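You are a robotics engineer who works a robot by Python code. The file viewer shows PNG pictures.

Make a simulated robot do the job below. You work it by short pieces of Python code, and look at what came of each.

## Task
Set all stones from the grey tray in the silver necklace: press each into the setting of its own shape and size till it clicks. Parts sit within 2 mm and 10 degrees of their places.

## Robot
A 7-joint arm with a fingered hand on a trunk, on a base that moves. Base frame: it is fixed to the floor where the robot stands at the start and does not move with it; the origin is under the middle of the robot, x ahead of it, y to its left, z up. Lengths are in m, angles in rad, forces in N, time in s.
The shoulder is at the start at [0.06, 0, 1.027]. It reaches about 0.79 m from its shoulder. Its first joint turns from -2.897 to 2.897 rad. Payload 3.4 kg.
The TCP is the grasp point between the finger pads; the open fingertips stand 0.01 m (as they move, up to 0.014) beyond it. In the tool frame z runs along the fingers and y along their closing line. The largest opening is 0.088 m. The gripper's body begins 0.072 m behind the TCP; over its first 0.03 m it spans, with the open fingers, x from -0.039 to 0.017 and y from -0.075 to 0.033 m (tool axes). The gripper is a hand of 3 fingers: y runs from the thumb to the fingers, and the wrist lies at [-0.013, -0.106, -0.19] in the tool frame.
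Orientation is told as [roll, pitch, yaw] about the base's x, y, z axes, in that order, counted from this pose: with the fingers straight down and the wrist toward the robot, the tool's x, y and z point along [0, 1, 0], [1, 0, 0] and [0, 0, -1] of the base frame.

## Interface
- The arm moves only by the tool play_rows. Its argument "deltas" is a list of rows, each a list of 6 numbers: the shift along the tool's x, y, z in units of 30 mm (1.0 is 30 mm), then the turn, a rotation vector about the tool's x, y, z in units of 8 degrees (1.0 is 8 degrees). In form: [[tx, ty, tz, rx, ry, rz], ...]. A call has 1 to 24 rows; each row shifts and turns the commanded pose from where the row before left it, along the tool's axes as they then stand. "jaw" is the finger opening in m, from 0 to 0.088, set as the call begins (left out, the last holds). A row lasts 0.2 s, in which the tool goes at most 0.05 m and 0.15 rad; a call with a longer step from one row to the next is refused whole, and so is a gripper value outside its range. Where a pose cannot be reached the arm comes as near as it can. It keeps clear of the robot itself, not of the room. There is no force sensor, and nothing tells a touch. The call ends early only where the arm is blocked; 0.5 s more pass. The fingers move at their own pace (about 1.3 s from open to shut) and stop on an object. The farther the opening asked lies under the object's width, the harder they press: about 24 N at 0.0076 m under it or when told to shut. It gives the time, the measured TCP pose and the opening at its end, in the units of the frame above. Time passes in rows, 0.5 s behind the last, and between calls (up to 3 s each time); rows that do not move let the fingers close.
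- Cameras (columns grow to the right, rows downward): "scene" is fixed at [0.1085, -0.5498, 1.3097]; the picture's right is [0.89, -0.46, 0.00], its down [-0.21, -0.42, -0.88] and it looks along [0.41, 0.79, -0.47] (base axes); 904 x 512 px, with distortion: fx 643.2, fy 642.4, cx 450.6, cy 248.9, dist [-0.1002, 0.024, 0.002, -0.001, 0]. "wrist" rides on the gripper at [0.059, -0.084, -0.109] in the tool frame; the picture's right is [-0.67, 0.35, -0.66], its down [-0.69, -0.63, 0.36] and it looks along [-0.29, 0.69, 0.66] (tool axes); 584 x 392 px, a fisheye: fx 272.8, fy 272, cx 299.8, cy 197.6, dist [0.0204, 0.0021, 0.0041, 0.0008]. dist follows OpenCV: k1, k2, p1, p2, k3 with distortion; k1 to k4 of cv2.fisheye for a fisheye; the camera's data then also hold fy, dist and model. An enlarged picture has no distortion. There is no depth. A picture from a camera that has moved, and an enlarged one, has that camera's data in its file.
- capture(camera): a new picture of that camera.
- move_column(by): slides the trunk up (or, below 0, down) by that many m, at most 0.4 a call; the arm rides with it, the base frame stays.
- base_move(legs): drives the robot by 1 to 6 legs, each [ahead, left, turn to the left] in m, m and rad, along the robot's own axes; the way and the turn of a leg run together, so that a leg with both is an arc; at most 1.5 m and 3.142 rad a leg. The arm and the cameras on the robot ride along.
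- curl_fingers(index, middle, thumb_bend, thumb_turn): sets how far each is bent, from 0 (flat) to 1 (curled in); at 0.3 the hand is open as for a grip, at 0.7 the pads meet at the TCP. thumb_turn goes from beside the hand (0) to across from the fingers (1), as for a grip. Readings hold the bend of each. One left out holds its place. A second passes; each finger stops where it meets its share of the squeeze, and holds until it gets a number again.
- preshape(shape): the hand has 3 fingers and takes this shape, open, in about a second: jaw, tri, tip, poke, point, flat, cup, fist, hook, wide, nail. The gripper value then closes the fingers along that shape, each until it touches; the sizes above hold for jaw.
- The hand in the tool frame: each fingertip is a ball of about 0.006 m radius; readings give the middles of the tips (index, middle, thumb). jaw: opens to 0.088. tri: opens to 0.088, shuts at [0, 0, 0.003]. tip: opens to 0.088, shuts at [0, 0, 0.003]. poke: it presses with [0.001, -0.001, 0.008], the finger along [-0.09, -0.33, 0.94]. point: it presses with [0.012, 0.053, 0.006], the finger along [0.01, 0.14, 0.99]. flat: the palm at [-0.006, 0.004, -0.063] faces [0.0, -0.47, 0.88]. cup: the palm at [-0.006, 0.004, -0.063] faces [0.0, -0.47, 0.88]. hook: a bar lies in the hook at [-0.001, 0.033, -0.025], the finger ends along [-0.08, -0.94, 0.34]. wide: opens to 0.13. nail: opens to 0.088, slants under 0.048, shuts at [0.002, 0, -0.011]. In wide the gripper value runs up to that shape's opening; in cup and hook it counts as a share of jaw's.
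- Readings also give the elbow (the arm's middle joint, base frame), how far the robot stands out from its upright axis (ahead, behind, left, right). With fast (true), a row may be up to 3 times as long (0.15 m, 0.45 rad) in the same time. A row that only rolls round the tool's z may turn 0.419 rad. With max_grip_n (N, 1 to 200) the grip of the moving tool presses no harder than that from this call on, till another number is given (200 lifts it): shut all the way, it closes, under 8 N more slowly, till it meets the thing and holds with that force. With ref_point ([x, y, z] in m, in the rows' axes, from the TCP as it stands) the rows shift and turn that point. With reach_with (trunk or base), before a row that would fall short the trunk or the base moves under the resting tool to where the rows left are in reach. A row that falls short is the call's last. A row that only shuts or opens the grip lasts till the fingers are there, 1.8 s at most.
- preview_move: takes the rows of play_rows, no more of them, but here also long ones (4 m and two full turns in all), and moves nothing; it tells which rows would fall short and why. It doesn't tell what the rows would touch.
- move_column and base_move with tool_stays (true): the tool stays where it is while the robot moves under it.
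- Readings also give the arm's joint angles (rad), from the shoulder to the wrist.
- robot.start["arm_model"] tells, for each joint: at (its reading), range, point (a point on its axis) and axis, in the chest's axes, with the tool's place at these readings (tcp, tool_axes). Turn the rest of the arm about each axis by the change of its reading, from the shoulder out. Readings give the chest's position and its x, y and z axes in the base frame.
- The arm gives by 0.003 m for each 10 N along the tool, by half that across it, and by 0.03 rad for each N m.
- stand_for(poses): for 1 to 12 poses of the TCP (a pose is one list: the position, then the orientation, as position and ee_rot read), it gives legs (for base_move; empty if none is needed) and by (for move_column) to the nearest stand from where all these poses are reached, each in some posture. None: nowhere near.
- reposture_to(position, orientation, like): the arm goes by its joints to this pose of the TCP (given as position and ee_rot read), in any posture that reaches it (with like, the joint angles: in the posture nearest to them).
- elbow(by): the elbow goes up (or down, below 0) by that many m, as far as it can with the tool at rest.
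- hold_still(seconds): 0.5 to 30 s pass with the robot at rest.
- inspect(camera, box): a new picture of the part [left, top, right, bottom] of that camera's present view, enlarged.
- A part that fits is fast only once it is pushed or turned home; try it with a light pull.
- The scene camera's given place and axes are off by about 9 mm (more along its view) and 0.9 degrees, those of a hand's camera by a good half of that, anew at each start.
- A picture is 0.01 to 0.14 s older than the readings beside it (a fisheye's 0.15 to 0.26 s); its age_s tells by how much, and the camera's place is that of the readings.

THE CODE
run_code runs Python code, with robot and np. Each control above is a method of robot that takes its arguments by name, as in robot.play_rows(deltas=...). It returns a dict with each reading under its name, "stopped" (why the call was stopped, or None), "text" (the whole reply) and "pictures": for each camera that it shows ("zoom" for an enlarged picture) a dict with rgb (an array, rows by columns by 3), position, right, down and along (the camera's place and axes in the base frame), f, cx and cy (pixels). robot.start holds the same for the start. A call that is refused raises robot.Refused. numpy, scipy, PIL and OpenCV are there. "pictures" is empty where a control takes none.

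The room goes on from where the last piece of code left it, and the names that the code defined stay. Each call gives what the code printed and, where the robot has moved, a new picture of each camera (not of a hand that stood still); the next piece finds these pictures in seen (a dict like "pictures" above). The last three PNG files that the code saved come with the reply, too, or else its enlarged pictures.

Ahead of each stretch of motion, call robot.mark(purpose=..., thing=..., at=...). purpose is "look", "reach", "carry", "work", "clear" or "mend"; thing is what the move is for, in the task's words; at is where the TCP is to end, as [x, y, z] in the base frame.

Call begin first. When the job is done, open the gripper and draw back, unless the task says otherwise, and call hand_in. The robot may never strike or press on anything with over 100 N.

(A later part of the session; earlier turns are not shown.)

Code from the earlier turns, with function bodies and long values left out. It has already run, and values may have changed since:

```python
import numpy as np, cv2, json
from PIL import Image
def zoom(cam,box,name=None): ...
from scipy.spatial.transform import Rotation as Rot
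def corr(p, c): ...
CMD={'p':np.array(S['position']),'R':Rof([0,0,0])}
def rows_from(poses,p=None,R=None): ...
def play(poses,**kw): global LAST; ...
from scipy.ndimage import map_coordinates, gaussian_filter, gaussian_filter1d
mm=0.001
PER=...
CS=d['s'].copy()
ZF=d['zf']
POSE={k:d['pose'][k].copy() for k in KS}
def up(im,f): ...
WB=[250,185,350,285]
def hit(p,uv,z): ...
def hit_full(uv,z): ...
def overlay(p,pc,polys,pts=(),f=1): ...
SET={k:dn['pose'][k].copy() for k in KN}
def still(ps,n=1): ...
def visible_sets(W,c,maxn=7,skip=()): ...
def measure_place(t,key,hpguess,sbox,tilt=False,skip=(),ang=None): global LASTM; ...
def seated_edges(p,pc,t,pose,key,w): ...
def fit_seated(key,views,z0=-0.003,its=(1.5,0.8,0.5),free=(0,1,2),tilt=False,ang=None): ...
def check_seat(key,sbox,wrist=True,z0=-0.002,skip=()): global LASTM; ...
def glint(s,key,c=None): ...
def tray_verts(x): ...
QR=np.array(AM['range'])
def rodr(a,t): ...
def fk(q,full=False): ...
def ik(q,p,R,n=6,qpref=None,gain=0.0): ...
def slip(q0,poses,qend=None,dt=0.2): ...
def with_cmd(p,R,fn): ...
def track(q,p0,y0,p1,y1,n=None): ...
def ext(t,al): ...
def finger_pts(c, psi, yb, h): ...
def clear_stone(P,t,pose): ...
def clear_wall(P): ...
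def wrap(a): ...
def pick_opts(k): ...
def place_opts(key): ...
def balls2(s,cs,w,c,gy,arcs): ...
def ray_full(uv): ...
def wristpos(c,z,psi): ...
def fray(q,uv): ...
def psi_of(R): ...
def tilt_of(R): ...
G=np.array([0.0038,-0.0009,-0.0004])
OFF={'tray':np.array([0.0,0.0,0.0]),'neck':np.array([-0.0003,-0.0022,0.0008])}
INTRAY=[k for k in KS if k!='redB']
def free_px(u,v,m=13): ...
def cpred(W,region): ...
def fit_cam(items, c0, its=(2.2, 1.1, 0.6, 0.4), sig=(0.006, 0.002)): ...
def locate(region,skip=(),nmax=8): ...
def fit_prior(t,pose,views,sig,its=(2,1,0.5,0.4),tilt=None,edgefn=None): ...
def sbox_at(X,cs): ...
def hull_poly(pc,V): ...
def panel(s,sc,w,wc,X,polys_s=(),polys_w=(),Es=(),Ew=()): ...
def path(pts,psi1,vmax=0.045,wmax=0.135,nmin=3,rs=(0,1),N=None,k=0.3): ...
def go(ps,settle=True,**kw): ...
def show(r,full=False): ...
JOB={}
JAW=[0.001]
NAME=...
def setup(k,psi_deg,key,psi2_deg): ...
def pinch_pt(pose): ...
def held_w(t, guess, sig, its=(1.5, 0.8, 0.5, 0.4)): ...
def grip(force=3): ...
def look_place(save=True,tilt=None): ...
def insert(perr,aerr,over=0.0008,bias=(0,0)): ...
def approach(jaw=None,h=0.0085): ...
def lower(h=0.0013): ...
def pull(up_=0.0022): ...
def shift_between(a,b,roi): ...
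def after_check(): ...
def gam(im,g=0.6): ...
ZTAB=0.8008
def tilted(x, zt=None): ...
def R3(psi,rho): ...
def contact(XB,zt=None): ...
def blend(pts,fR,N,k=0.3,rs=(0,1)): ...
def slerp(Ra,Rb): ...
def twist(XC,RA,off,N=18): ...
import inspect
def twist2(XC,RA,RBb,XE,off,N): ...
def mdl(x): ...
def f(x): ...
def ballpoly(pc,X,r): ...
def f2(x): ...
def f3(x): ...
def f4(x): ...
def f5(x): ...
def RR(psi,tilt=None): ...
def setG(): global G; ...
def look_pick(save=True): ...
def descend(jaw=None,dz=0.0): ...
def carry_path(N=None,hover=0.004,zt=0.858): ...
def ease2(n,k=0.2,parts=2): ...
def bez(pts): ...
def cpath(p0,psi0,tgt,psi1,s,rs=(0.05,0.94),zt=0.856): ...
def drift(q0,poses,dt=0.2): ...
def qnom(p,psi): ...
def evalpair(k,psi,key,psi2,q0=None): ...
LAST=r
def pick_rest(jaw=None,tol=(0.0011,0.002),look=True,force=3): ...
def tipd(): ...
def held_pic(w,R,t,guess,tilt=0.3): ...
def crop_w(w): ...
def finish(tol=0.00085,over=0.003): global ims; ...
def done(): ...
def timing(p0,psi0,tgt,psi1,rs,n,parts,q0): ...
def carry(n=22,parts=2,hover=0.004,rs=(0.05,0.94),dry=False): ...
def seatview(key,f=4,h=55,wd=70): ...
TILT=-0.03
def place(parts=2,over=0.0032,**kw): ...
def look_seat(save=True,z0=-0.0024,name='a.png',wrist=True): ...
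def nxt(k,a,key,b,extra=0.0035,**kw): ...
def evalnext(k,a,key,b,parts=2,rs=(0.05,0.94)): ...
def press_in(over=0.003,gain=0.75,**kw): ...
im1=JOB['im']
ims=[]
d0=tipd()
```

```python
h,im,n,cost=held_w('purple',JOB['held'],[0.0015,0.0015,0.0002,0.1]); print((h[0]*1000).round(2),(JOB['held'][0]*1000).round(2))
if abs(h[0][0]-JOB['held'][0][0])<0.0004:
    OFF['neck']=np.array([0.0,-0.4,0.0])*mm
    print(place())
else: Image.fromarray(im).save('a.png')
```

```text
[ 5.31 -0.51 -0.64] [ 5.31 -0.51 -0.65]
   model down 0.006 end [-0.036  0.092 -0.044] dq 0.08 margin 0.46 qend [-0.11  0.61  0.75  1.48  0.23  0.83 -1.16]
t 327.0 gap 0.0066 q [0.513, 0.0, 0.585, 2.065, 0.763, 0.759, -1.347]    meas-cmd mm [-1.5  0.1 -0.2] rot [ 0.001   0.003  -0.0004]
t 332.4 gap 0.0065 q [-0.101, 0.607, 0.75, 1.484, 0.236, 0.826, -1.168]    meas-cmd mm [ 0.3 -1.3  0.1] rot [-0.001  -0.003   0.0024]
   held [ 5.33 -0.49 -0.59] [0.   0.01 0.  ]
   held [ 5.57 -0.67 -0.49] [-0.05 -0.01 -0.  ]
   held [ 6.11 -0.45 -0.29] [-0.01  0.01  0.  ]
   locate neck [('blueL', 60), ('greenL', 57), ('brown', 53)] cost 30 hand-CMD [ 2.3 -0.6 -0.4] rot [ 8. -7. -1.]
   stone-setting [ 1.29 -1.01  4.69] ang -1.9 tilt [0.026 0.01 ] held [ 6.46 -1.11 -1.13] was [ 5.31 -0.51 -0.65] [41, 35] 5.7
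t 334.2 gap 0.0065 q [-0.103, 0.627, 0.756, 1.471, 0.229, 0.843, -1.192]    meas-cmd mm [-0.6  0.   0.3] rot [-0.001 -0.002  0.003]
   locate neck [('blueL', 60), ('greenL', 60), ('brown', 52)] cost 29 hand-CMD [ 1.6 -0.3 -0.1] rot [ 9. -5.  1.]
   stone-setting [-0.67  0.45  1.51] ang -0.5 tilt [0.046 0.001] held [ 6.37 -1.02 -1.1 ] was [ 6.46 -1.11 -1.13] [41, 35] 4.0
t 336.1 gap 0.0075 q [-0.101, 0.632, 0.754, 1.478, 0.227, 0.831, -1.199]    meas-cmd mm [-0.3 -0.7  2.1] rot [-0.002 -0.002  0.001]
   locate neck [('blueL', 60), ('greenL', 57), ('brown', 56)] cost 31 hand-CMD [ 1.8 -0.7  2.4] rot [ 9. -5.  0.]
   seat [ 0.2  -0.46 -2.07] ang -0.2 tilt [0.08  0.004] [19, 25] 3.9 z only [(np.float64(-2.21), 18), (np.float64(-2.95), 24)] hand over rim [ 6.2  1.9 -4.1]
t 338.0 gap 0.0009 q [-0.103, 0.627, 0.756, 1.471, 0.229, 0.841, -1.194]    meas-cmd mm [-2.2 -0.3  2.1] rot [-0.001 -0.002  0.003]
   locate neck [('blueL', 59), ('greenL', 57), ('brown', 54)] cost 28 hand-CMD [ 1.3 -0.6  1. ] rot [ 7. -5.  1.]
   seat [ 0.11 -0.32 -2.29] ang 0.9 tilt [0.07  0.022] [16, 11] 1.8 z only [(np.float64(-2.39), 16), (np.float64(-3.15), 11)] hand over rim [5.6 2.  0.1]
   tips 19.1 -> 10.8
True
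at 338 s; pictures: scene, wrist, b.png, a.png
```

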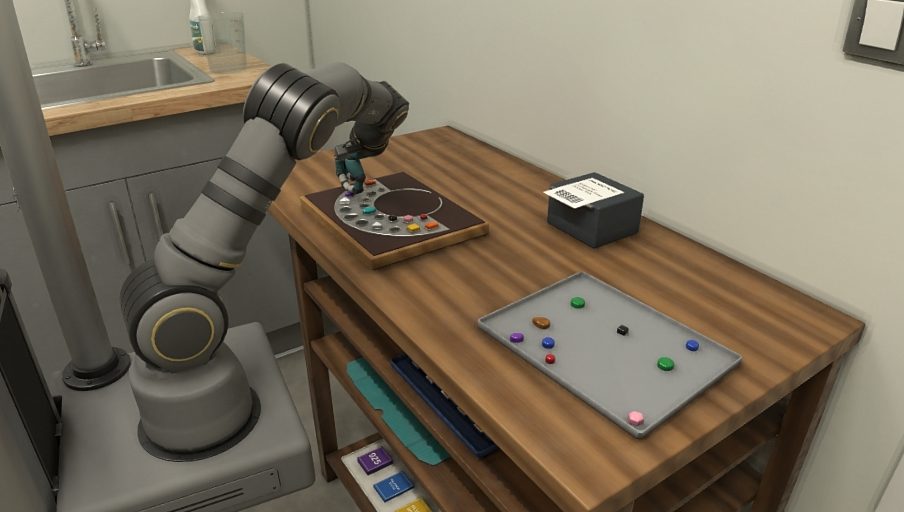

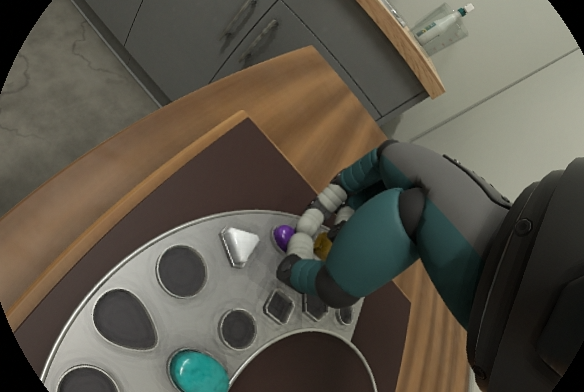

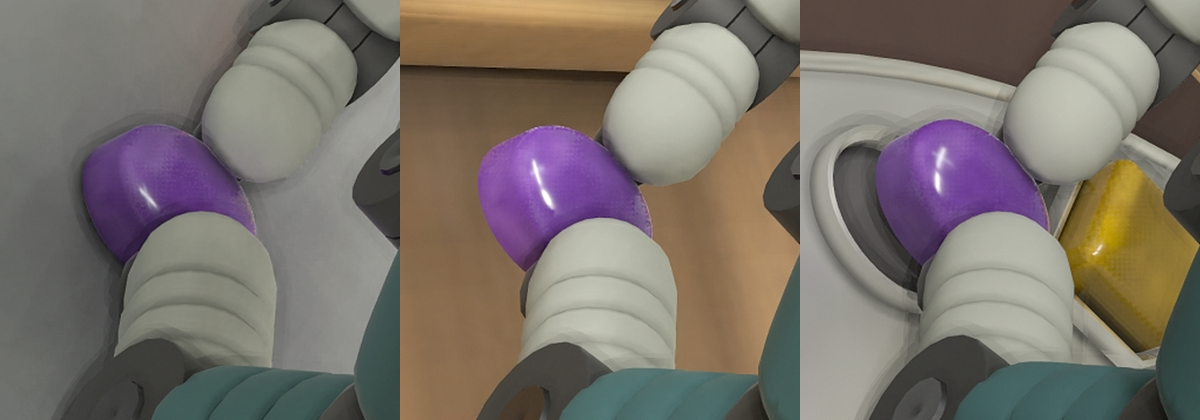

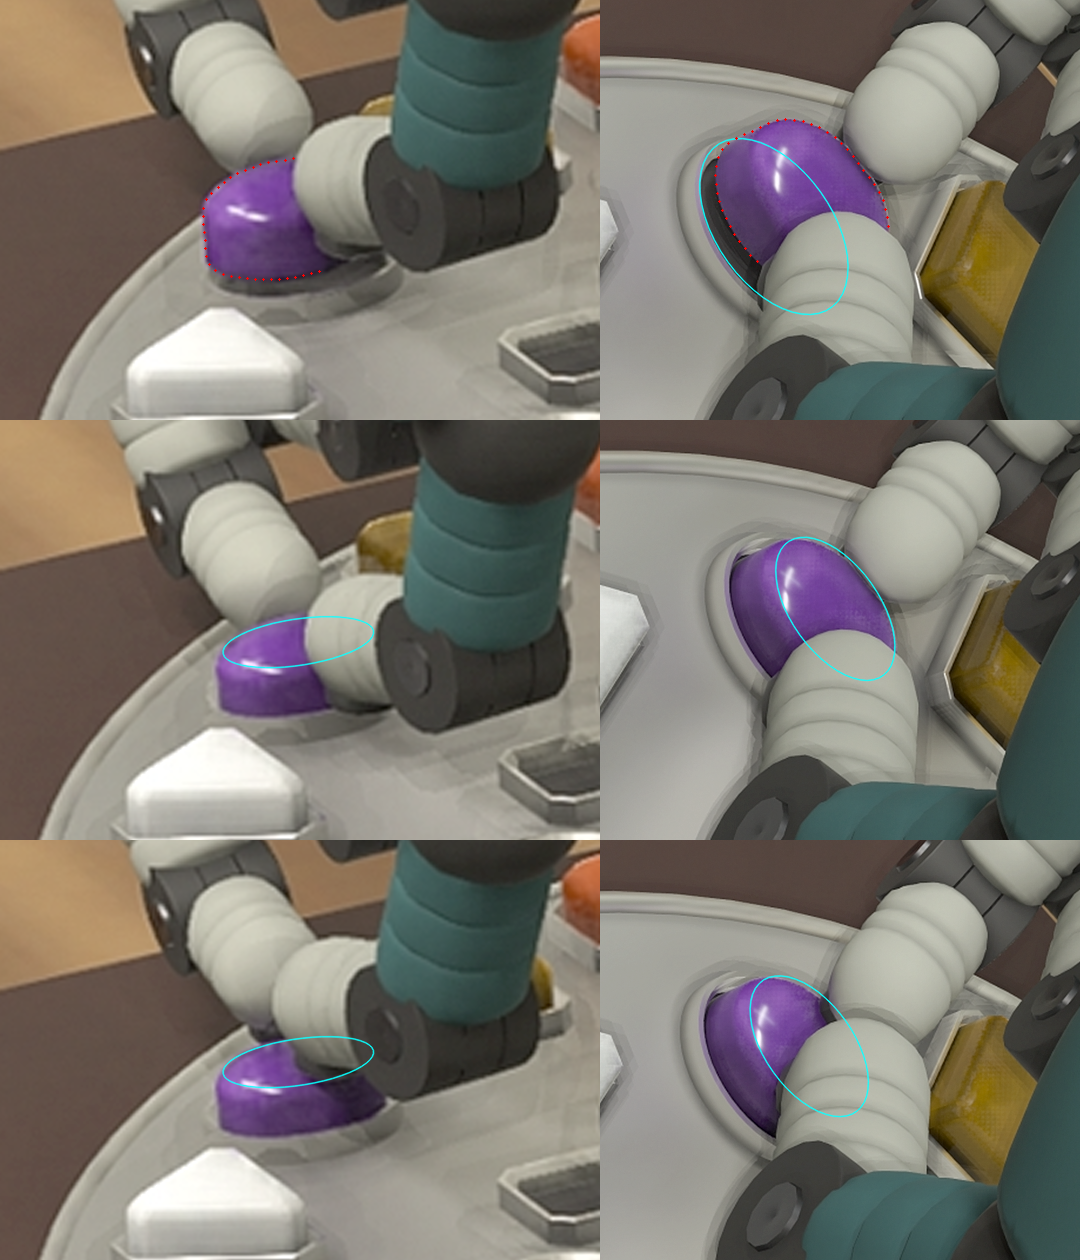

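```python
def cpath2(p0,psi0,tgt,psi1,s,x,zt=0.866):
    # x: tilt bulge, roll bulge, roll S-shape, tilt S-shape, yaw lead
    a=np.r_[p0[:2],0.832]; b=np.r_[tgt[:2],zt]; m=a*0.5+b*0.5; m[2]=zt+0.03
    P=bez([p0,a,a+[0,0,0.035],m,b+[0,0,0.02],b,tgt])(s); u_=np.clip((s-0.04)/0.91,0,1); out=[]
    for i in range(len(s)):
        v=u_[i]; s1,s2=np.sin(np.pi*v),np.sin(2*np.pi*v)
        out.append((P[i],RR(psi0+(v+x[4]*s1/np.pi)*(psi1-psi0))@Rot.from_rotvec([x[0]*s1+x[3]*s2,x[1]*s1+x[2]*s2,0]).as_matrix()))
    return out
a_,b_=np.radians([33.7,-82.5]); pb=POSE['brown'][:3]; tb=SET['brown'][:3]+[0,0,0.004]
q=np.array(LAST['joint angles']); c0,ps0=CMD['p'],psi_of(CMD['R'])
for s_ in np.linspace(0,1,25)[1:]: q=ik(q,c0+(pb-c0)*s_+[0,0,0.04*np.sin(np.pi*s_)],RR(ps0+(a_-ps0)*s_),n=3)
qb=q; print(qb.round(2)); sU=np.linspace(0,1,45)
def ev(x):
    S,dd,qs=drift(qb,cpath2(pb,a_,tb,b_,sU,x)); return dd,S[-1],np.minimum(qs-QR[:,0],QR[:,1]-qs).min(),np.abs(np.diff(qs,axis=0)).max(),np.abs(S[:,0]).max(),qs
for t_ in (-0.3,0,0.3,0.5,0.7):
    dd,S,mg,dq,sx,qs=ev([t_,0,0,0,0]); print(t_,round(dd,3),S.round(3),round(mg,2),round(dq,2),qs[-1].round(2))
```

```text
[ 0.84  0.34  0.46  1.86  0.67  0.71 -1.47]
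-0.3 0.02 [ 0.257  0.119 -0.253] -0.08 0.16 [ 1.48 -1.51  1.27  1.28  0.88  1.96  1.55]
0 0.0 [ 0.09   0.008 -0.182] 0.2 0.15 [ 1.45 -1.19  1.64  1.28  0.52  1.78  1.77]
0.3 0.05 [ 0.092 -0.038  0.029] 0.07 0.14 [-0.51  0.73  0.72  1.28 -0.78  1.9   2.66]
0.5 0.047 [ 0.097 -0.016  0.036] 0.11 0.15 [-0.61  0.69  0.56  1.28 -0.7   1.86  2.61]
0.7 0.057 [0.102 0.004 0.051] 0.13 0.17 [-0.67  0.67  0.46  1.28 -0.65  1.84  2.58]
at 338 s; pictures: none, as the robot has not moved
```

```python
from scipy.optimize import minimize
import time
sU=np.linspace(0,1,31)
def ev(x,q0):
    S,dd,qs=drift(q0,cpath2(pb,a_,tb,b_,sU,x),dt=0.2*44/30); return dd,S[-1],np.minimum(qs-QR[:,0],QR[:,1]-qs).min(),np.abs(np.diff(qs,axis=0)).max(),np.abs(S[:,0]).max(),qs
def cost(x,q0):
    dd,S,mg,dq,sx,qs=ev(x,q0); return dd+0.15*sx+0.2*max(0,0.22-mg)+0.004*np.sum(np.square(x))+0.1*max(0,0.15-qs[:,1].min())
t0=time.time()
o=minimize(cost,[0.45,0,0,0,0],args=(qb,),method='Nelder-Mead',options=dict(maxfev=110,initial_simplex=np.vstack([[0.45,0,0,0,0],np.array([0.45,0,0,0,0])+0.2*np.eye(5)])))
dd,S,mg,dq,sx,qs=ev(o.x,qb); print(o.x.round(2),round(dd,3),S.round(3),round(mg,2),round(dq,2),round(sx,3),time.time()-t0); print(qs[::3].round(2)); xbest=o.x
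```

```text
[ 0.91 -0.15  0.38  0.17 -0.86] 0.011 [0.106 0.072 0.011] 0.2 0.25 0.106 5.5172998905181885
[[ 0.84  0.34  0.46  1.86  0.67  0.71 -1.47]
 [ 0.63  0.36  0.37  1.62  0.31  1.   -0.96]
 [ 0.39  0.54  0.32  1.29  0.06  1.42 -0.55]
 [ 0.22  0.64  0.3   1.15 -0.03  1.65 -0.31]
 [ 0.07  0.59  0.28  1.19 -0.11  1.67 -0.09]
 [-0.1   0.5   0.26  1.31 -0.23  1.61  0.2 ]
 [-0.29  0.45  0.24  1.36 -0.36  1.61  0.58]
 [-0.46  0.46  0.22  1.35 -0.44  1.67  1.01]
 [-0.61  0.48  0.18  1.34 -0.45  1.72  1.52]
 [-0.79  0.51  0.14  1.32 -0.47  1.75  2.13]
 [-0.9   0.63  0.11  1.28 -0.49  1.77  2.48]]
at 338 s; pictures: none, as the robot has not moved
```

```python
def cost2(x,q0): return cost(x,q0)+0.2*max(0,x[0]-0.6)+0.2*max(0,abs(x[4])-0.6)+0.01*np.sum(np.square(x[1:4]))
x0_=np.array([0.58,-0.1,0.2,0.1,-0.5]); o=minimize(cost2,x0_,args=(qb,),method='Nelder-Mead',options=dict(maxfev=150,initial_simplex=np.vstack([x0_,x0_+0.1*np.eye(5)])))
dd,S,mg,dq,sx,qs=ev(o.x,qb); print(o.x.round(2),round(dd,3),S.round(3),round(mg,2),round(dq,2),round(sx,3)); print(qs[::5].round(2)); xbest=o.x
FP=np.array([[0.004,0,0],[0.012,0,0],[-0.008,0,0],[0.005,0.03,-0.002],[0.005,0.045,-0.012],[-0.012,0.035,-0.012],[-0.02,0.01,-0.015],[0.002,-0.03,-0.002],[0.002,-0.045,-0.012],[0.059,-0.084,-0.095]])
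for p,Q in cpath2(pb,a_,tb,b_,sU,xbest)[::2]:
    P=p+FP@Q.T; fl=np.where(P[:,1]>0.26,0.8345,0.811); print(p.round(3),((P[:,2]-fl)[3:].min()*1000).round(0),end=' | ')
GX=2.8; OFF['tray']=np.array([0.0,-0.3,-1.9])*mm
print(); ok=nxt('brown',34,'brown',-82.5)
```

```text
[ 0.6  -0.06  0.22  0.04 -0.6 ] 0.023 [0.082 0.02  0.022] 0.16 0.18 0.082
[[ 0.84  0.34  0.46  1.86  0.67  0.71 -1.47]
 [ 0.59  0.29  0.38  1.68  0.29  0.99 -0.79]
 [ 0.35  0.28  0.37  1.61  0.07  1.18 -0.24]
 [ 0.09  0.22  0.39  1.64 -0.18  1.25  0.38]
 [-0.19  0.28  0.42  1.59 -0.42  1.43  1.1 ]
 [-0.48  0.4   0.41  1.47 -0.54  1.64  1.92]
 [-0.74  0.65  0.35  1.28 -0.6   1.81  2.55]]
[0.533 0.029 0.803] -7.0 | [0.529 0.04  0.83 ] 20.0 | [0.521 0.064 0.846] 32.0 | [0.511 0.091 0.855] 37.0 | [0.501 0.118 0.862] 41.0 | [0.491 0.146 0.867] 44.0 | [0.481 0.175 0.871] 46.0 | [0.471 0.203 0.874] 49.0 | [0.461 0.231 0.876] 51.0 | [0.451 0.26  0.877] 53.0 | [0.441 0.288 0.878] 31.0 | [0.431 0.316 0.877] 33.0 | [0.421 0.345 0.874] 34.0 | [0.411 0.373 0.87 ] 33.0 | [0.401 0.399 0.859] 27.0 | [0.397 0.411 0.833] -0.0 | 
brown -> brown psi [ 33.7 -82.5] w 17.9 wall 26.8 tray nbrs []
   rows 18 max dq 0.13 margin 0.63 every row is in reach

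t 343.0 gap 0.0213 q [0.798, 0.339, 0.412, 1.815, 0.66, 0.745, -1.452]    meas-cmd mm [ 1.4 -1.4 -1. ] rot [-0.002   0.001  -0.0003]
   locate tray [('purpleA', 54), ('greenB', 56), ('blueB', 60)] cost 5 hand-CMD [ 0.6 -1.2 -1.4] rot [-1. -1. -2.]
   stone-map [ 0.03  0.26 -0.1 ] -1.4 [44, 15] 6.3
   to go [-0.7   1.13 -9.12] dpsi -1.3
   after purpleL z -2.21 33 1.8
t 344.5 gap 0.0213 q [0.796, 0.342, 0.417, 1.845, 0.675, 0.703, -1.461]    meas-cmd mm [ 0.5  2.1 -0.4] rot [0.     0.     0.0052]
   locate tray [('purpleA', 54), ('greenB', 55)] cost 3 hand-CMD [ 0.8  0.5 -1.7] rot [-0. -2.  2.]
   stone-map [0.01 0.14 0.04] -1.2 [46, 19] 6.2
   to go [-0.11 -1.86  0.5 ] dpsi -0.0
   in tool axes [-1.51 -1.08 -0.54]
   small correction
t 345.6 gap 0.0213 q [0.798, 0.344, 0.415, 1.841, 0.674, 0.707, -1.459]    meas-cmd mm [ 1.3  3.1 -0.2] rot [0.     0.     0.0052]
   locate tray [('purpleA', 54), ('greenB', 55)] cost 2 hand-CMD [ 0.9  1.1 -1.6] rot [-2. -2.  2.]
   stone-map [-0.11  0.11  0.1 ] -1.4 [47, 17] 6.2
   to go [-0.25 -0.94 -0.01] dpsi -0.3
   in tool axes [-0.65 -0.71 -0.01]
t 346.9 gap 0.0137 q [0.798, 0.344, 0.415, 1.841, 0.674, 0.707, -1.459]    meas-cmd mm [ 1.3  3.1 -0.1] rot [0.     0.     0.0052]
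   before [ 5.72 -0.83 -0.82] -0.3 gripped [ 6.67 -0.44 -0.92] 2.6 44 5.5
   tips 26.3
at 347 s; pictures: scene, wrist, b.png, a.png
```

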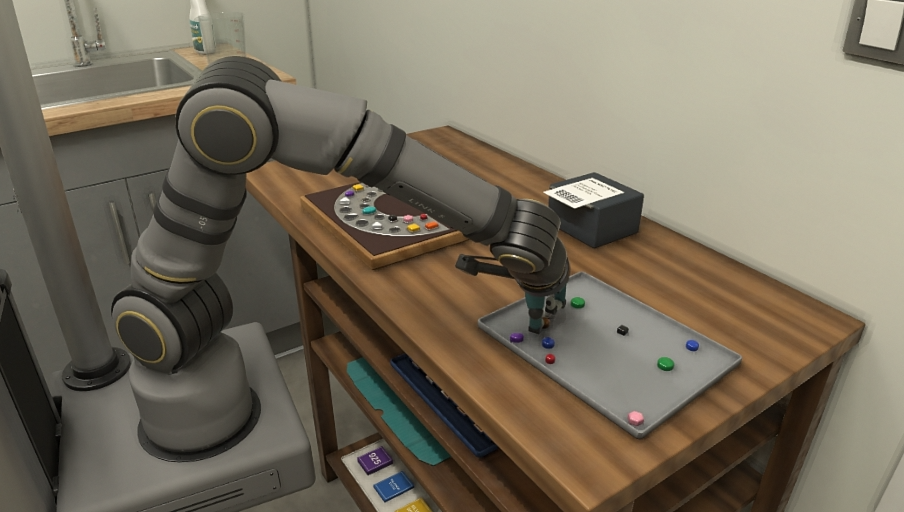

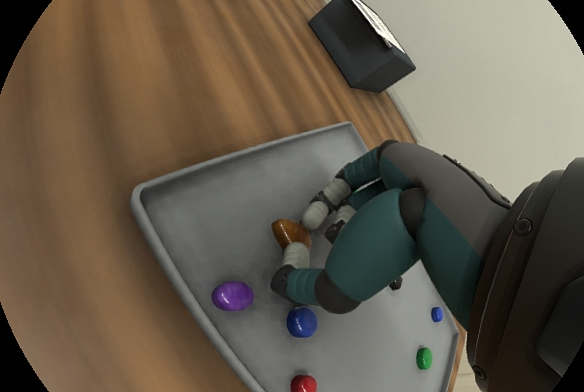

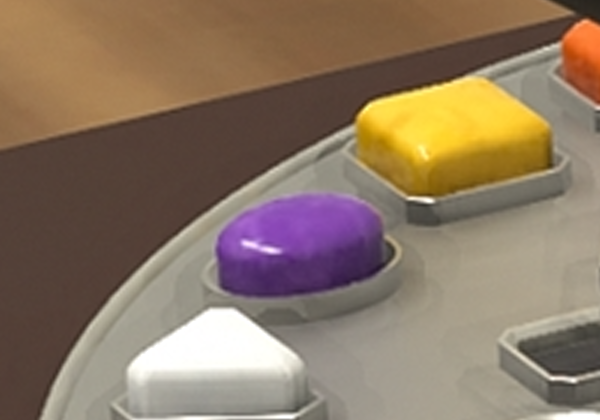

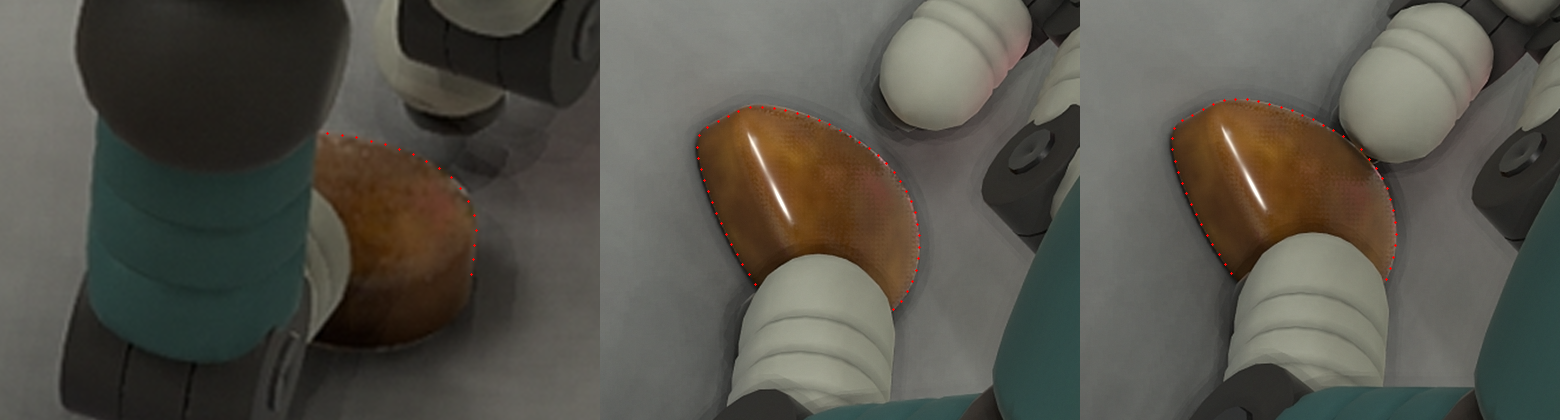

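```python
def carry2(x,n=22,parts=3,hover=0.005,dry=False,zt=0.864):
    key=JOB['key']; h=JOB['held']; t=JOB['t']
    comp=wrap(h[1]+JOB['al']) if t in PER else 0
    psi1=JOB['psi2']-comp; R=RR(psi1); fin=SET[key][:3]-R@(h[0]*[1,1,0])-OFF['neck']; tgt=fin+[0,0,hover]; q0=np.array(LAST['joint angles']); p0,psi0=CMD['p'].copy(),psi_of(CMD['R'])
    u_=np.linspace(0,1,121); S,_,_=drift(q0,cpath2(p0,psi0,tgt,psi1,u_,x,zt),dt=1/120)
    d=np.diff(S,axis=0); a=np.maximum(d[:,2],0)+0.25*np.abs(d[:,0]); a=gaussian_filter1d(a,5,mode='nearest'); a=np.sqrt(a+0.5*a.mean()); T=np.r_[0,np.cumsum(a)]; T/=T[-1]
    ps=cpath2(p0,psi0,tgt,psi1,np.interp(ease2(n*parts,0.15,parts),T,u_),x,zt); S,dd,qs=drift(q0,[(CMD['p'],CMD['R'])]+ps)
    print('   model down',round(dd,3),'S',S[n::n].round(3).tolist(),'dq',np.abs(np.diff(qs,axis=0)).max().round(2),'margin',np.minimum(qs-QR[:,0],QR[:,1]-qs).min().round(2),'qend',qs[-1].round(2))
    pv=robot.preview_move(deltas=rows_from(ps[parts-1::parts]))['text']; print(pv[:40]); assert pv.startswith('every row'),pv
    if dry: return ps
    robot.mark(purpose='carry',thing=NAME[t],at=(fin-[0,0,0.0024]).tolist())
    if JOB['k'] in INTRAY: INTRAY.remove(JOB['k'])
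    pics=[(zoom('wrist',WB),CMD['R'])]; d0=tipd(); JOB['pics']=pics; JOB['ps']=ps
    for i in range(parts):
        seg=ps[i*n:(i+1)*n]; r=play(still(seg,24-n) if i==parts-1 else seg); print('   tips',tipd())
        if r['stopped']: raise RuntimeError('stopped')
        if tipd()<d0-4: raise RuntimeError('dropped')
        if i==parts-1: robot.hold_still(seconds=0.5)
        pics.append((zoom('wrist',WB),CMD['R']))
    for w,Q in pics: print('   held',*held_pic(w,pics[0][1],t,h))
    Image.fromarray(gam(np.hstack([crop_w(w)[:,40:440] for w,Q in pics][-4:]),0.8)).save('b.png')
OFF['neck']=np.array([0.0,-0.6,-0.8])*mm
carry2(xbest); look_place(True,tilt=0.3)
```

```text
model down 0.017 S [[0.023, 0.023, 0.006], [0.038, 0.021, 0.013], [0.065, 0.01, 0.016]] dq 0.1 margin 0.14 qend [-0.75  0.64  0.34  1.28 -0.57  1.83  2.59]
every row is in reach
fingertips at the 
t 351.8 gap 0.0001 q [0.347, 0.288, 0.316, 1.602, 0.113, 1.166, -0.312]    meas-cmd mm [ 0.3  0.5 -0.9] rot [ 0.0018 -0.0007  0.0062]
   tips 10.2
Traceback (most recent call last):
  File "code154", line 24, in <module>
    carry2(xbest); look_place(True,tilt=0.3)
    ~~~~~~^^^^^^^
  File "code154", line 18, in carry2
    if tipd()<d0-4: raise RuntimeError('dropped')
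                    ^^^^^^^^^^^^^^^^^^^^^^^^^^^^^
RuntimeError: dropped
at 352 s; pictures: scene, wrist, 1417_zoom.png
```

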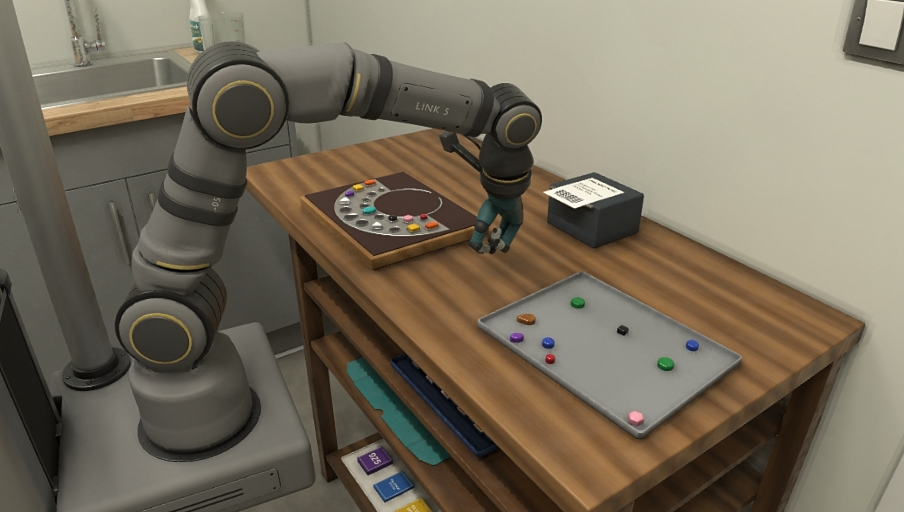

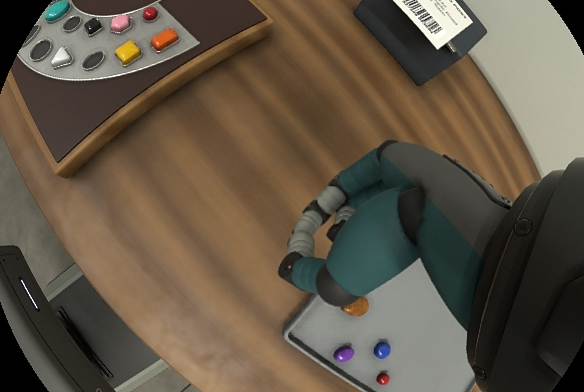

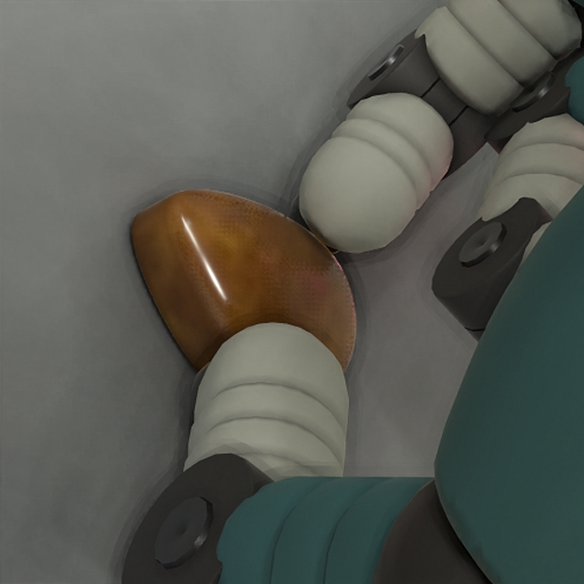

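```python
INTRAY.append('brown')
s=zoom('scene',[455,280,605,365]); sc=corr(s,CS); u,v=(526-455)*6.03,(320-280)*6.03
print(hit(sc,np.array([u,v]),ZF+0.004))
Image.fromarray(up(gam(s['rgb'],0.7)[130:350,280:600],3)).save('a.png')
w=zoom('wrist',[330,280,390,340]); Image.fromarray(gam(w['rgb'],0.7)).save('b.png')
print(np.array([np.r_[p,np.degrees(psi_of(R)),tilt_of(R)] for p,R in JOB['ps'][:22]]).round(3))
```

```text
[0.5177 0.0413 0.8073]
[[ 0.536  0.024  0.806 32.421 -0.03 ]
 [ 0.536  0.024  0.809 32.421 -0.03 ]
 [ 0.535  0.025  0.816 32.421 -0.03 ]
 [ 0.534  0.028  0.822 32.345 -0.026]
 [ 0.533  0.032  0.828 31.571  0.009]
 [ 0.531  0.036  0.832 30.796  0.043]
 [ 0.529  0.041  0.836 30.003  0.076]
 [ 0.527  0.046  0.839 29.181  0.108]
 [ 0.525  0.052  0.842 28.317  0.139]
 [ 0.523  0.057  0.845 27.401  0.171]
 [ 0.521  0.063  0.847 26.426  0.202]
 [ 0.519  0.069  0.849 25.381  0.234]
 [ 0.517  0.075  0.851 24.263  0.266]
 [ 0.514  0.082  0.853 23.066  0.298]
 [ 0.511  0.089  0.855 21.786  0.33 ]
 [ 0.509  0.096  0.857 20.418  0.361]
 [ 0.506  0.104  0.859 18.96   0.393]
 [ 0.503  0.112  0.861 17.411  0.424]
 [ 0.499  0.121  0.863 15.779  0.453]
 [ 0.497  0.127  0.864 14.495  0.474]
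 [ 0.495  0.131  0.865 13.711  0.486]
 [ 0.495  0.133  0.865 13.447  0.49 ]]
at 352 s; pictures: a.png, b.png
```

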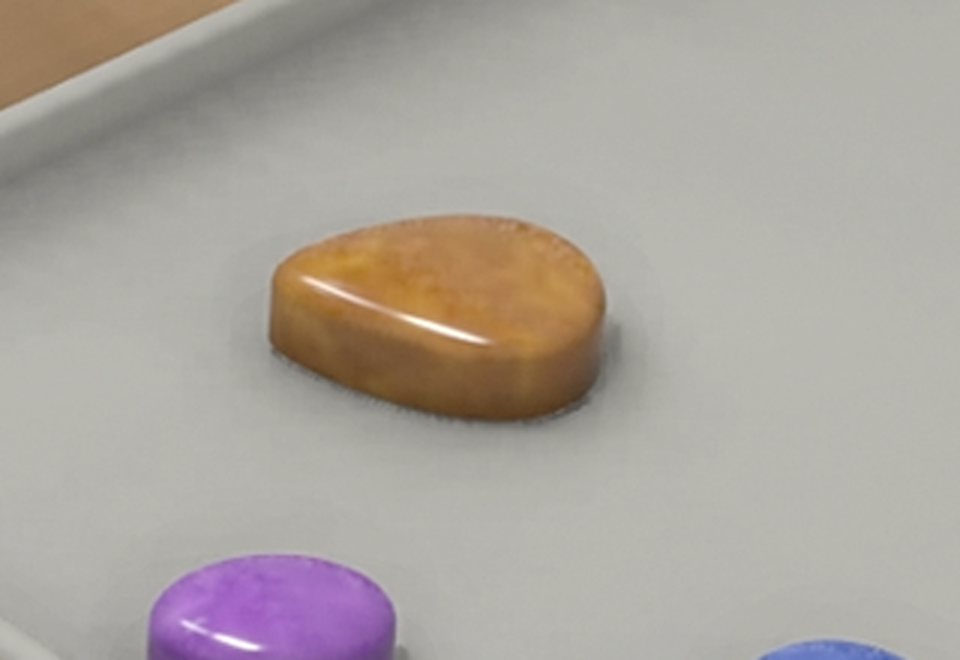

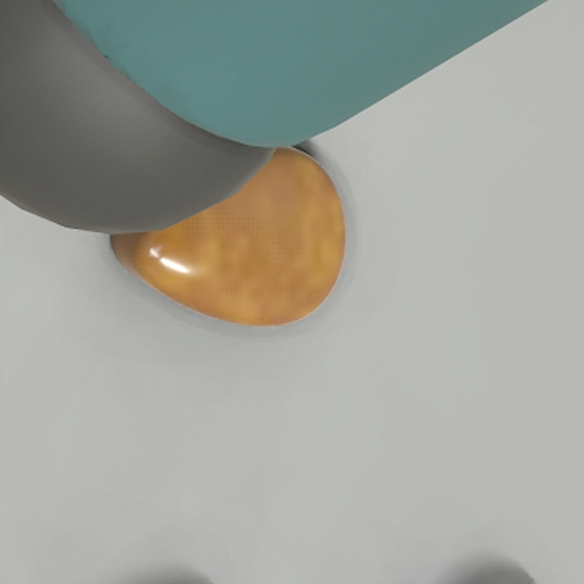

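```python
best=None
for a0 in (135,150,165):
    pr,_,o,ED,V=fit_prior('brown',np.r_[0.5177,0.0413,ZF,np.radians(a0)],[(s,sc)],[0.003,0.003,0.0001,0.3],its=(3,2,1,0.5,0.4)); print(pr,np.degrees(pr[3]),o.cost,len(ED[0][0]))
    if best is None or o.cost/len(ED[0][0])<best[0]: best=(o.cost/len(ED[0][0]),pr,V,ED)
POSE['brown']=best[1]; V=best[2]; n=len(V)//3
Image.fromarray(overlay(s,sc,[V[:n],V[2*n:]],[best[3][0][0]],3)[400:1050,850:1800]).save('a.png')
src=inspect.getsource(pick_opts).replace('-2.0<psi<1.6','-2.4<psi<1.6'); exec(src)
for o in pick_opts('brown'): print(np.degrees([o['psi'],o['al']]),o['wall'],{j:round(v*1000,1) for j,v in o['cl'].items() if j in INTRAY})
```

```text
[0.5193 0.0451 0.8033 2.5648] 146.95442584664684 2.263207899375519 58
[0.5193 0.045  0.8033 2.5682] 147.14595065335527 2.032381373203406 58
[0.5193 0.045  0.8033 2.5714] 147.33216541546855 2.552909685717064 58
[-122.854   90.   ] 0.004653627758714801 {'purpleA': np.float64(8.3), 'blueA': np.float64(19.9)}
[ 57.146 270.   ] 0.010450438198554818 {'purpleA': np.float64(3.1), 'blueA': np.float64(13.7)}
at 352 s; pictures: a.png
```

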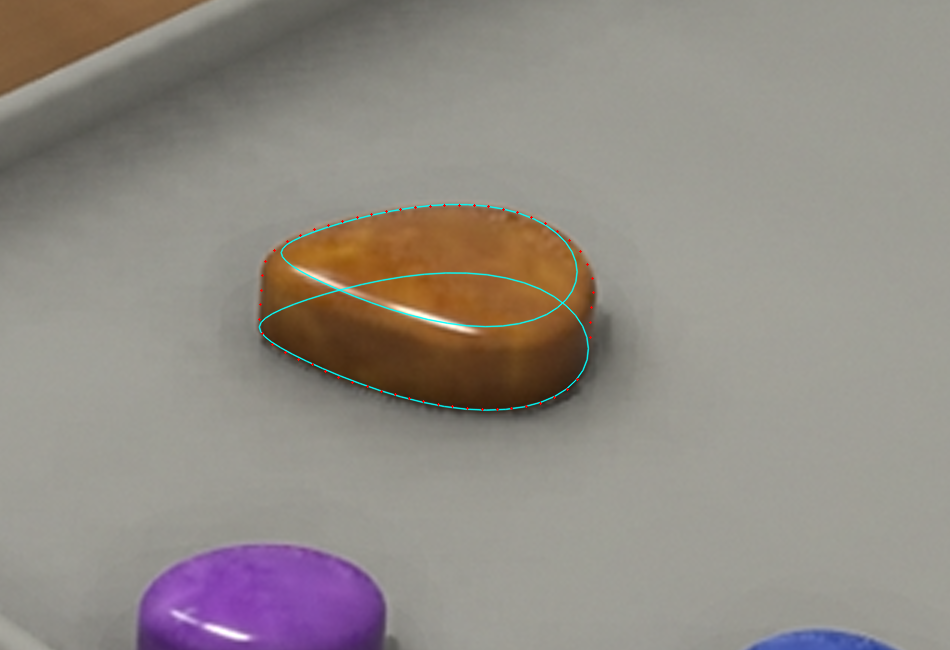

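```python
print('box',hit_full(np.array([597,247.]),ZTAB),hit_full(np.array([549,224.]),ZTAB))
setup('brown',-123,'brown',97.5); GX=2.8; setG(); R=RR(JOB['psi']); fin=pinch_pt(POSE['brown'])-R@G-OFF['tray']; tg=fin+[0,0,0.0095]
aps=path([CMD['p']+[0.01,-0.04,0.0],np.r_[tg[:2],0.862],np.r_[tg[:2],0.845],tg],JOB['psi'],vmax=0.046,wmax=0.14,rs=(0.0,0.9),N=24,k=0.15)
rows=np.array(rows_from(aps)); print('turn',(np.linalg.norm(rows[:,3:],axis=1).max()*np.radians(8)).round(3))
Sl,qs=slip(np.array(LAST['joint angles']),[(CMD['p'],CMD['R'])]+aps); print(qs[::6].round(2)); print(robot.preview_move(deltas=rows.tolist())['text'][:200]); qb=qs[-1]
from scipy.interpolate import PchipInterpolator as PC
def lowpath(p0,psi0,tgt,psi1,u_,bul=0.3,zl=0.824,pm=40):
    # u in [0,1]: turn over tray and table up to u=0.68, then up and over the board
    U=[0,0.05,0.14,0.4,0.68,0.78,0.9,0.96,1]
    xy0=p0[:2]; e=np.array([0.50,0.205]); f=lambda a,b,t:a+(b-a)*t
    XY=[xy0,xy0,f(xy0,e,0.08),f(xy0,e,0.5),e,f(e,tgt[:2],0.3),f(e,tgt[:2],0.9),tgt[:2],tgt[:2]]
    Z=[p0[2],p0[2]+0.008,zl-0.002,zl+0.003,zl+0.012,0.853,0.851,0.842,tgt[2]]
    P=PC(U,np.c_[np.array(XY),Z])(u_); ps_=PC([0,0.04,0.36,0.68,0.96,1],[psi0,psi0,np.radians(-40),np.radians(pm),psi1,psi1])(u_); tl=PC([0,0.12,0.45,0.6,0.9,1],[0,0,bul,bul,0,0])(u_)
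    return [(P[i],RR(ps_[i],TILT+tl[i])) for i in range(len(u_))]
for bul in (0,0.2,0.3,0.4):
    ps=lowpath(fin,JOB['psi'],SET['brown'][:3]+[0,0,0.005],JOB['psi2'],np.linspace(0,1,89),bul); S,dd,qs=drift(qb,ps)
    print(bul,round(dd,3),S[22::22].round(3).tolist(),np.minimum(qs-QR[:,0],QR[:,1]-qs).min().round(2),np.abs(np.diff(qs,axis=0)).max().round(2),qs[-1].round(2))
    print('    clr',[int(((lambda P:(P[:,2]-np.where(P[:,1]>0.265,0.8345,np.where(P[:,1]>0.125,0.8008,0.811))))(p+FP@Q.T)[3:].min()*1000)) for p,Q in ps[4::6]])
```

```text
box [0.7418 0.1761 0.8008] [0.7187 0.283  0.8008]
brown -> brown psi [-122.9   97.5] w 17.9 wall 4.7 tray nbrs []
turn 0.158
[[ 0.35  0.28  0.32  1.61  0.11  1.16 -0.31]
 [ 0.25  0.14  0.22  1.78 -0.13  0.97  0.34]
 [ 0.13  0.15  0.16  1.81 -0.49  1.04  1.33]
 [ 0.    0.43  0.08  1.54 -0.61  1.45  2.1 ]
 [-0.03  0.6   0.04  1.38 -0.55  1.6   2.32]]
every row is in reach
fingertips at the last pose, as now bent (base frame): [[0.52, 0.041, 0.824], [0.516, 0.052, 0.857], [0.525, 0.05, 0.825]]
0 0.069 [[0.011, 0.011, -0.001], [0.025, -0.009, 0.027], [0.019, -0.043, 0.064], [-0.003, -0.027, 0.068]] 0.36 0.16 [-0.32  0.22  0.2   1.88  0.75  0.92 -1.62]
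    clr [1, 10, 13, 14, 17, 18, 28, 30, 32, 35, 23, 21, 18, 13, 0]
0.2 0.048 [[0.011, 0.008, 0.001], [0.017, -0.011, 0.024], [0.016, -0.023, 0.04], [-0.004, -0.01, 0.048]] 0.41 0.08 [ 0.09  0.26  0.67  1.88  0.61  0.86 -1.52]
    clr [1, 10, 13, 14, 13, 13, 23, 25, 27, 31, 17, 19, 18, 13, 0]
0.3 0.043 [[0.011, 0.006, 0.003], [0.012, -0.009, 0.024], [0.015, -0.016, 0.034], [-0.003, -0.005, 0.042]] 0.41 0.08 [ 0.2   0.29  0.8   1.88  0.55  0.84 -1.49]
    clr [1, 10, 14, 13, 11, 10, 19, 22, 24, 28, 15, 18, 18, 13, 0]
0.4 0.039 [[0.01, 0.005, 0.005], [0.008, -0.007, 0.026], [0.015, -0.011, 0.03], [-0.001, 0.0, 0.039]] 0.41 0.09 [ 0.28  0.32  0.89  1.88  0.5   0.83 -1.45]
    clr [1, 10, 14, 12, 9, 7, 15, 19, 22, 26, 12, 18, 19, 13, 0]
at 352 s; pictures: scene, wrist
```

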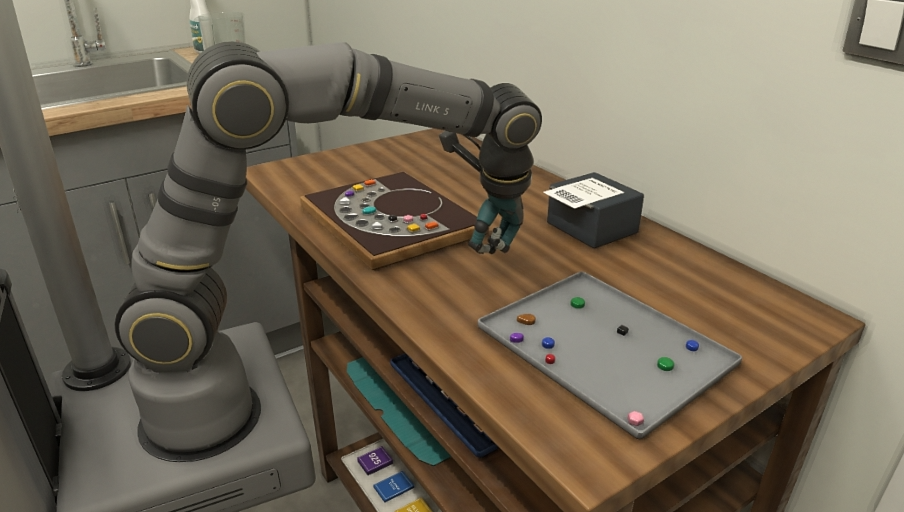

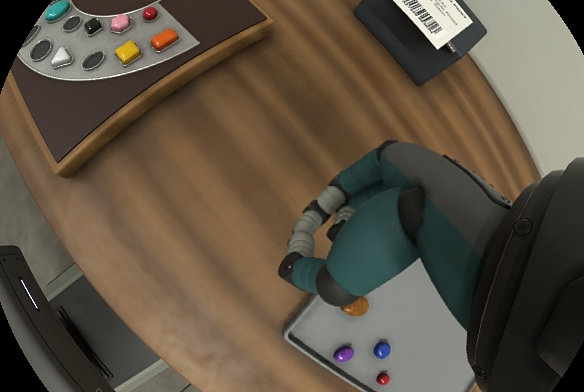

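```python
aps=path([CMD['p']+[0.01,-0.04,0.0],np.r_[tg[:2],0.862],np.r_[tg[:2],0.845],tg],JOB['psi'],vmax=0.046,wmax=0.14,rs=(0.0,0.97),N=24,k=0.13)
rows=np.array(rows_from(aps)); mt=np.linalg.norm(rows[:,3:],axis=1).max()*np.radians(8); print('turn',mt.round(3)); assert mt<0.149
print([int(((p+FP@Q.T)[3:,2].min()-0.811)*1000) for p,Q in aps])
robot.mark(purpose='mend',thing=NAME['brown'],at=fin.tolist()); go(aps,jaw=0.0215); JAW[0]=0.0215
look_pick(True)
```

```text
turn 0.158
Traceback (most recent call last):
  File "code158", line 3, in <module>
    rows=np.array(rows_from(aps)); mt=np.linalg.norm(rows[:,3:],axis=1).max()*np.radians(8); print('turn',mt.round(3)); assert mt<0.149
                                                                                                                               ^^^^^^^^
AssertionError
at 352 s; pictures: none, as the robot has not moved
```

```python
ps0,tl0=psi_of(CMD['R']),tilt_of(CMD['R']); rv=Rot.from_matrix(RR(ps0,tl0).T@CMD['R']).as_rotvec()
fR=lambda v:RR(ps0+(JOB['psi']-ps0)*v,tl0+(TILT-tl0)*v)@Rot.from_rotvec(rv*(1-v)).as_matrix()
aps=blend([CMD['p'],CMD['p']+[0.01,-0.04,0.0],np.r_[tg[:2],0.862],np.r_[tg[:2],0.845],tg],fR,24,k=0.15,rs=(0,0.92))
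rows=np.array(rows_from(aps)); mt=np.linalg.norm(rows[:,3:],axis=1).max()*np.radians(8); print('turn',mt.round(3)); assert mt<0.149
print([int(((p+FP@Q.T)[3:,2].min()-0.811)*1000) for p,Q in aps])
assert robot.preview_move(deltas=rows.tolist())['text'].startswith('every row')
robot.mark(purpose='mend',thing=NAME['brown'],at=fin.tolist()); go(aps,jaw=0.0215); JAW[0]=0.0215
look_pick(True)
```

```text
turn 0.134
[42, 42, 43, 43, 44, 44, 45, 45, 45, 45, 45, 44, 43, 42, 40, 37, 33, 28, 23, 17, 11, 7, 4, 3]
t 356.9 gap 0.021 q [0.007, 0.607, 0.086, 1.374, -0.572, 1.618, 2.325]    meas-cmd mm [-0.3  0.9  0.3] rot [-0.004  -0.004   0.0002]
   locate tray [('blueA', 50), ('greenA', 38), ('redA', 50), ('blackA', 45), ('pinkB', 48)] cost 14 hand-CMD [-0.2  4.1 -1.3] rot [-2.  6.  1.]
   stone-map [ 0.08 -0.25  0.11] 2.7 [42, 27] 3.1
   to go [ 1.14 -3.71 -9.85] dpsi 2.6
at 357 s; pictures: scene, wrist, a.png
```

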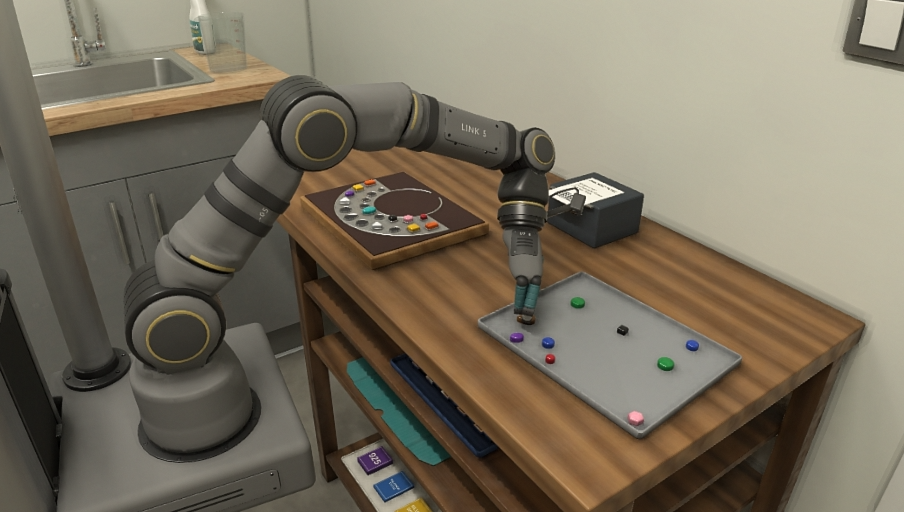

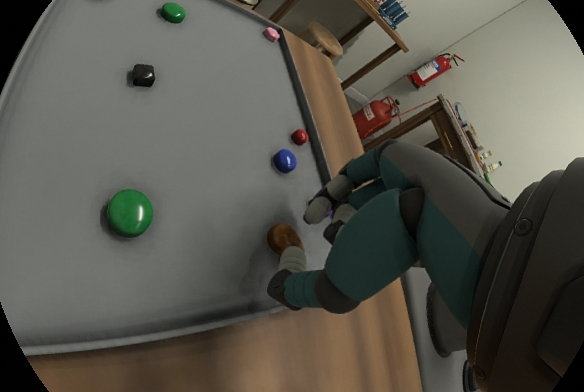

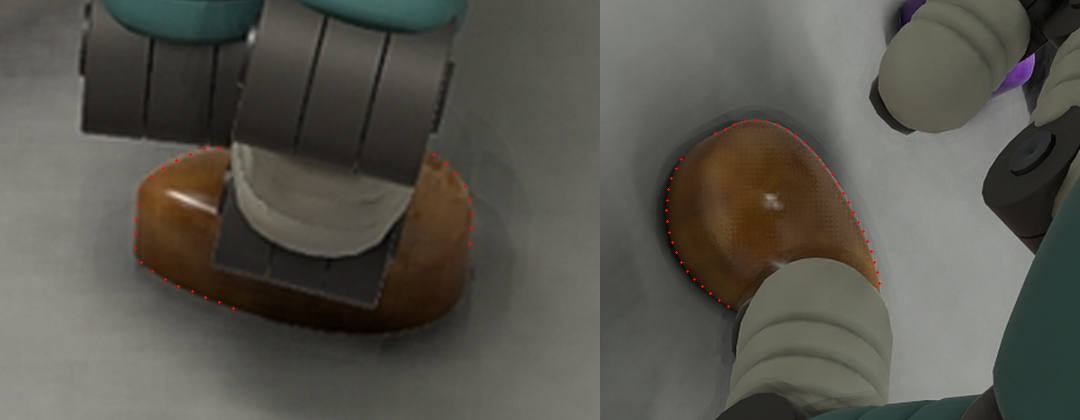

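```python
POSE['brown']=JOB['pose'].copy(); POSE['brown'][2]=ZF; OFFT=OFF['tray'].copy()
GX=3.0; setG(); ok=pick_rest(look=False)
```

```text
t 358.8 gap 0.021 q [0.01, 0.606, 0.086, 1.41, -0.593, 1.566, 2.306]    meas-cmd mm [ 0.3  1.5 -0.8] rot [-0.003 -0.005 -0.001]
   locate tray [('blueA', 37), ('redA', 49), ('greenA', 40), ('blackA', 57), ('pinkB', 49)] cost 15 hand-CMD [-0.3  3.9 -2.1] rot [-3.  6. -2.]
   stone-map [ 0.08 -0.03  0.09] 0.1 [34, 1] 1.0
   to go [0.15 0.2  0.76] dpsi 0.3
   in tool axes [ 0.02 -0.22 -0.77]
t 360.1 gap 0.0131 q [0.01, 0.606, 0.086, 1.41, -0.593, 1.566, 2.306]    meas-cmd mm [ 0.6  0.1 -0.2] rot [-0.003 -0.005 -0.001]
   before [-0.55 -0.33 -1.56] 0.3 gripped [ 0.  -0.6 -1.6] -1.0 33 1.2
   tips 24.9
at 360 s; pictures: scene, wrist, a.png
```

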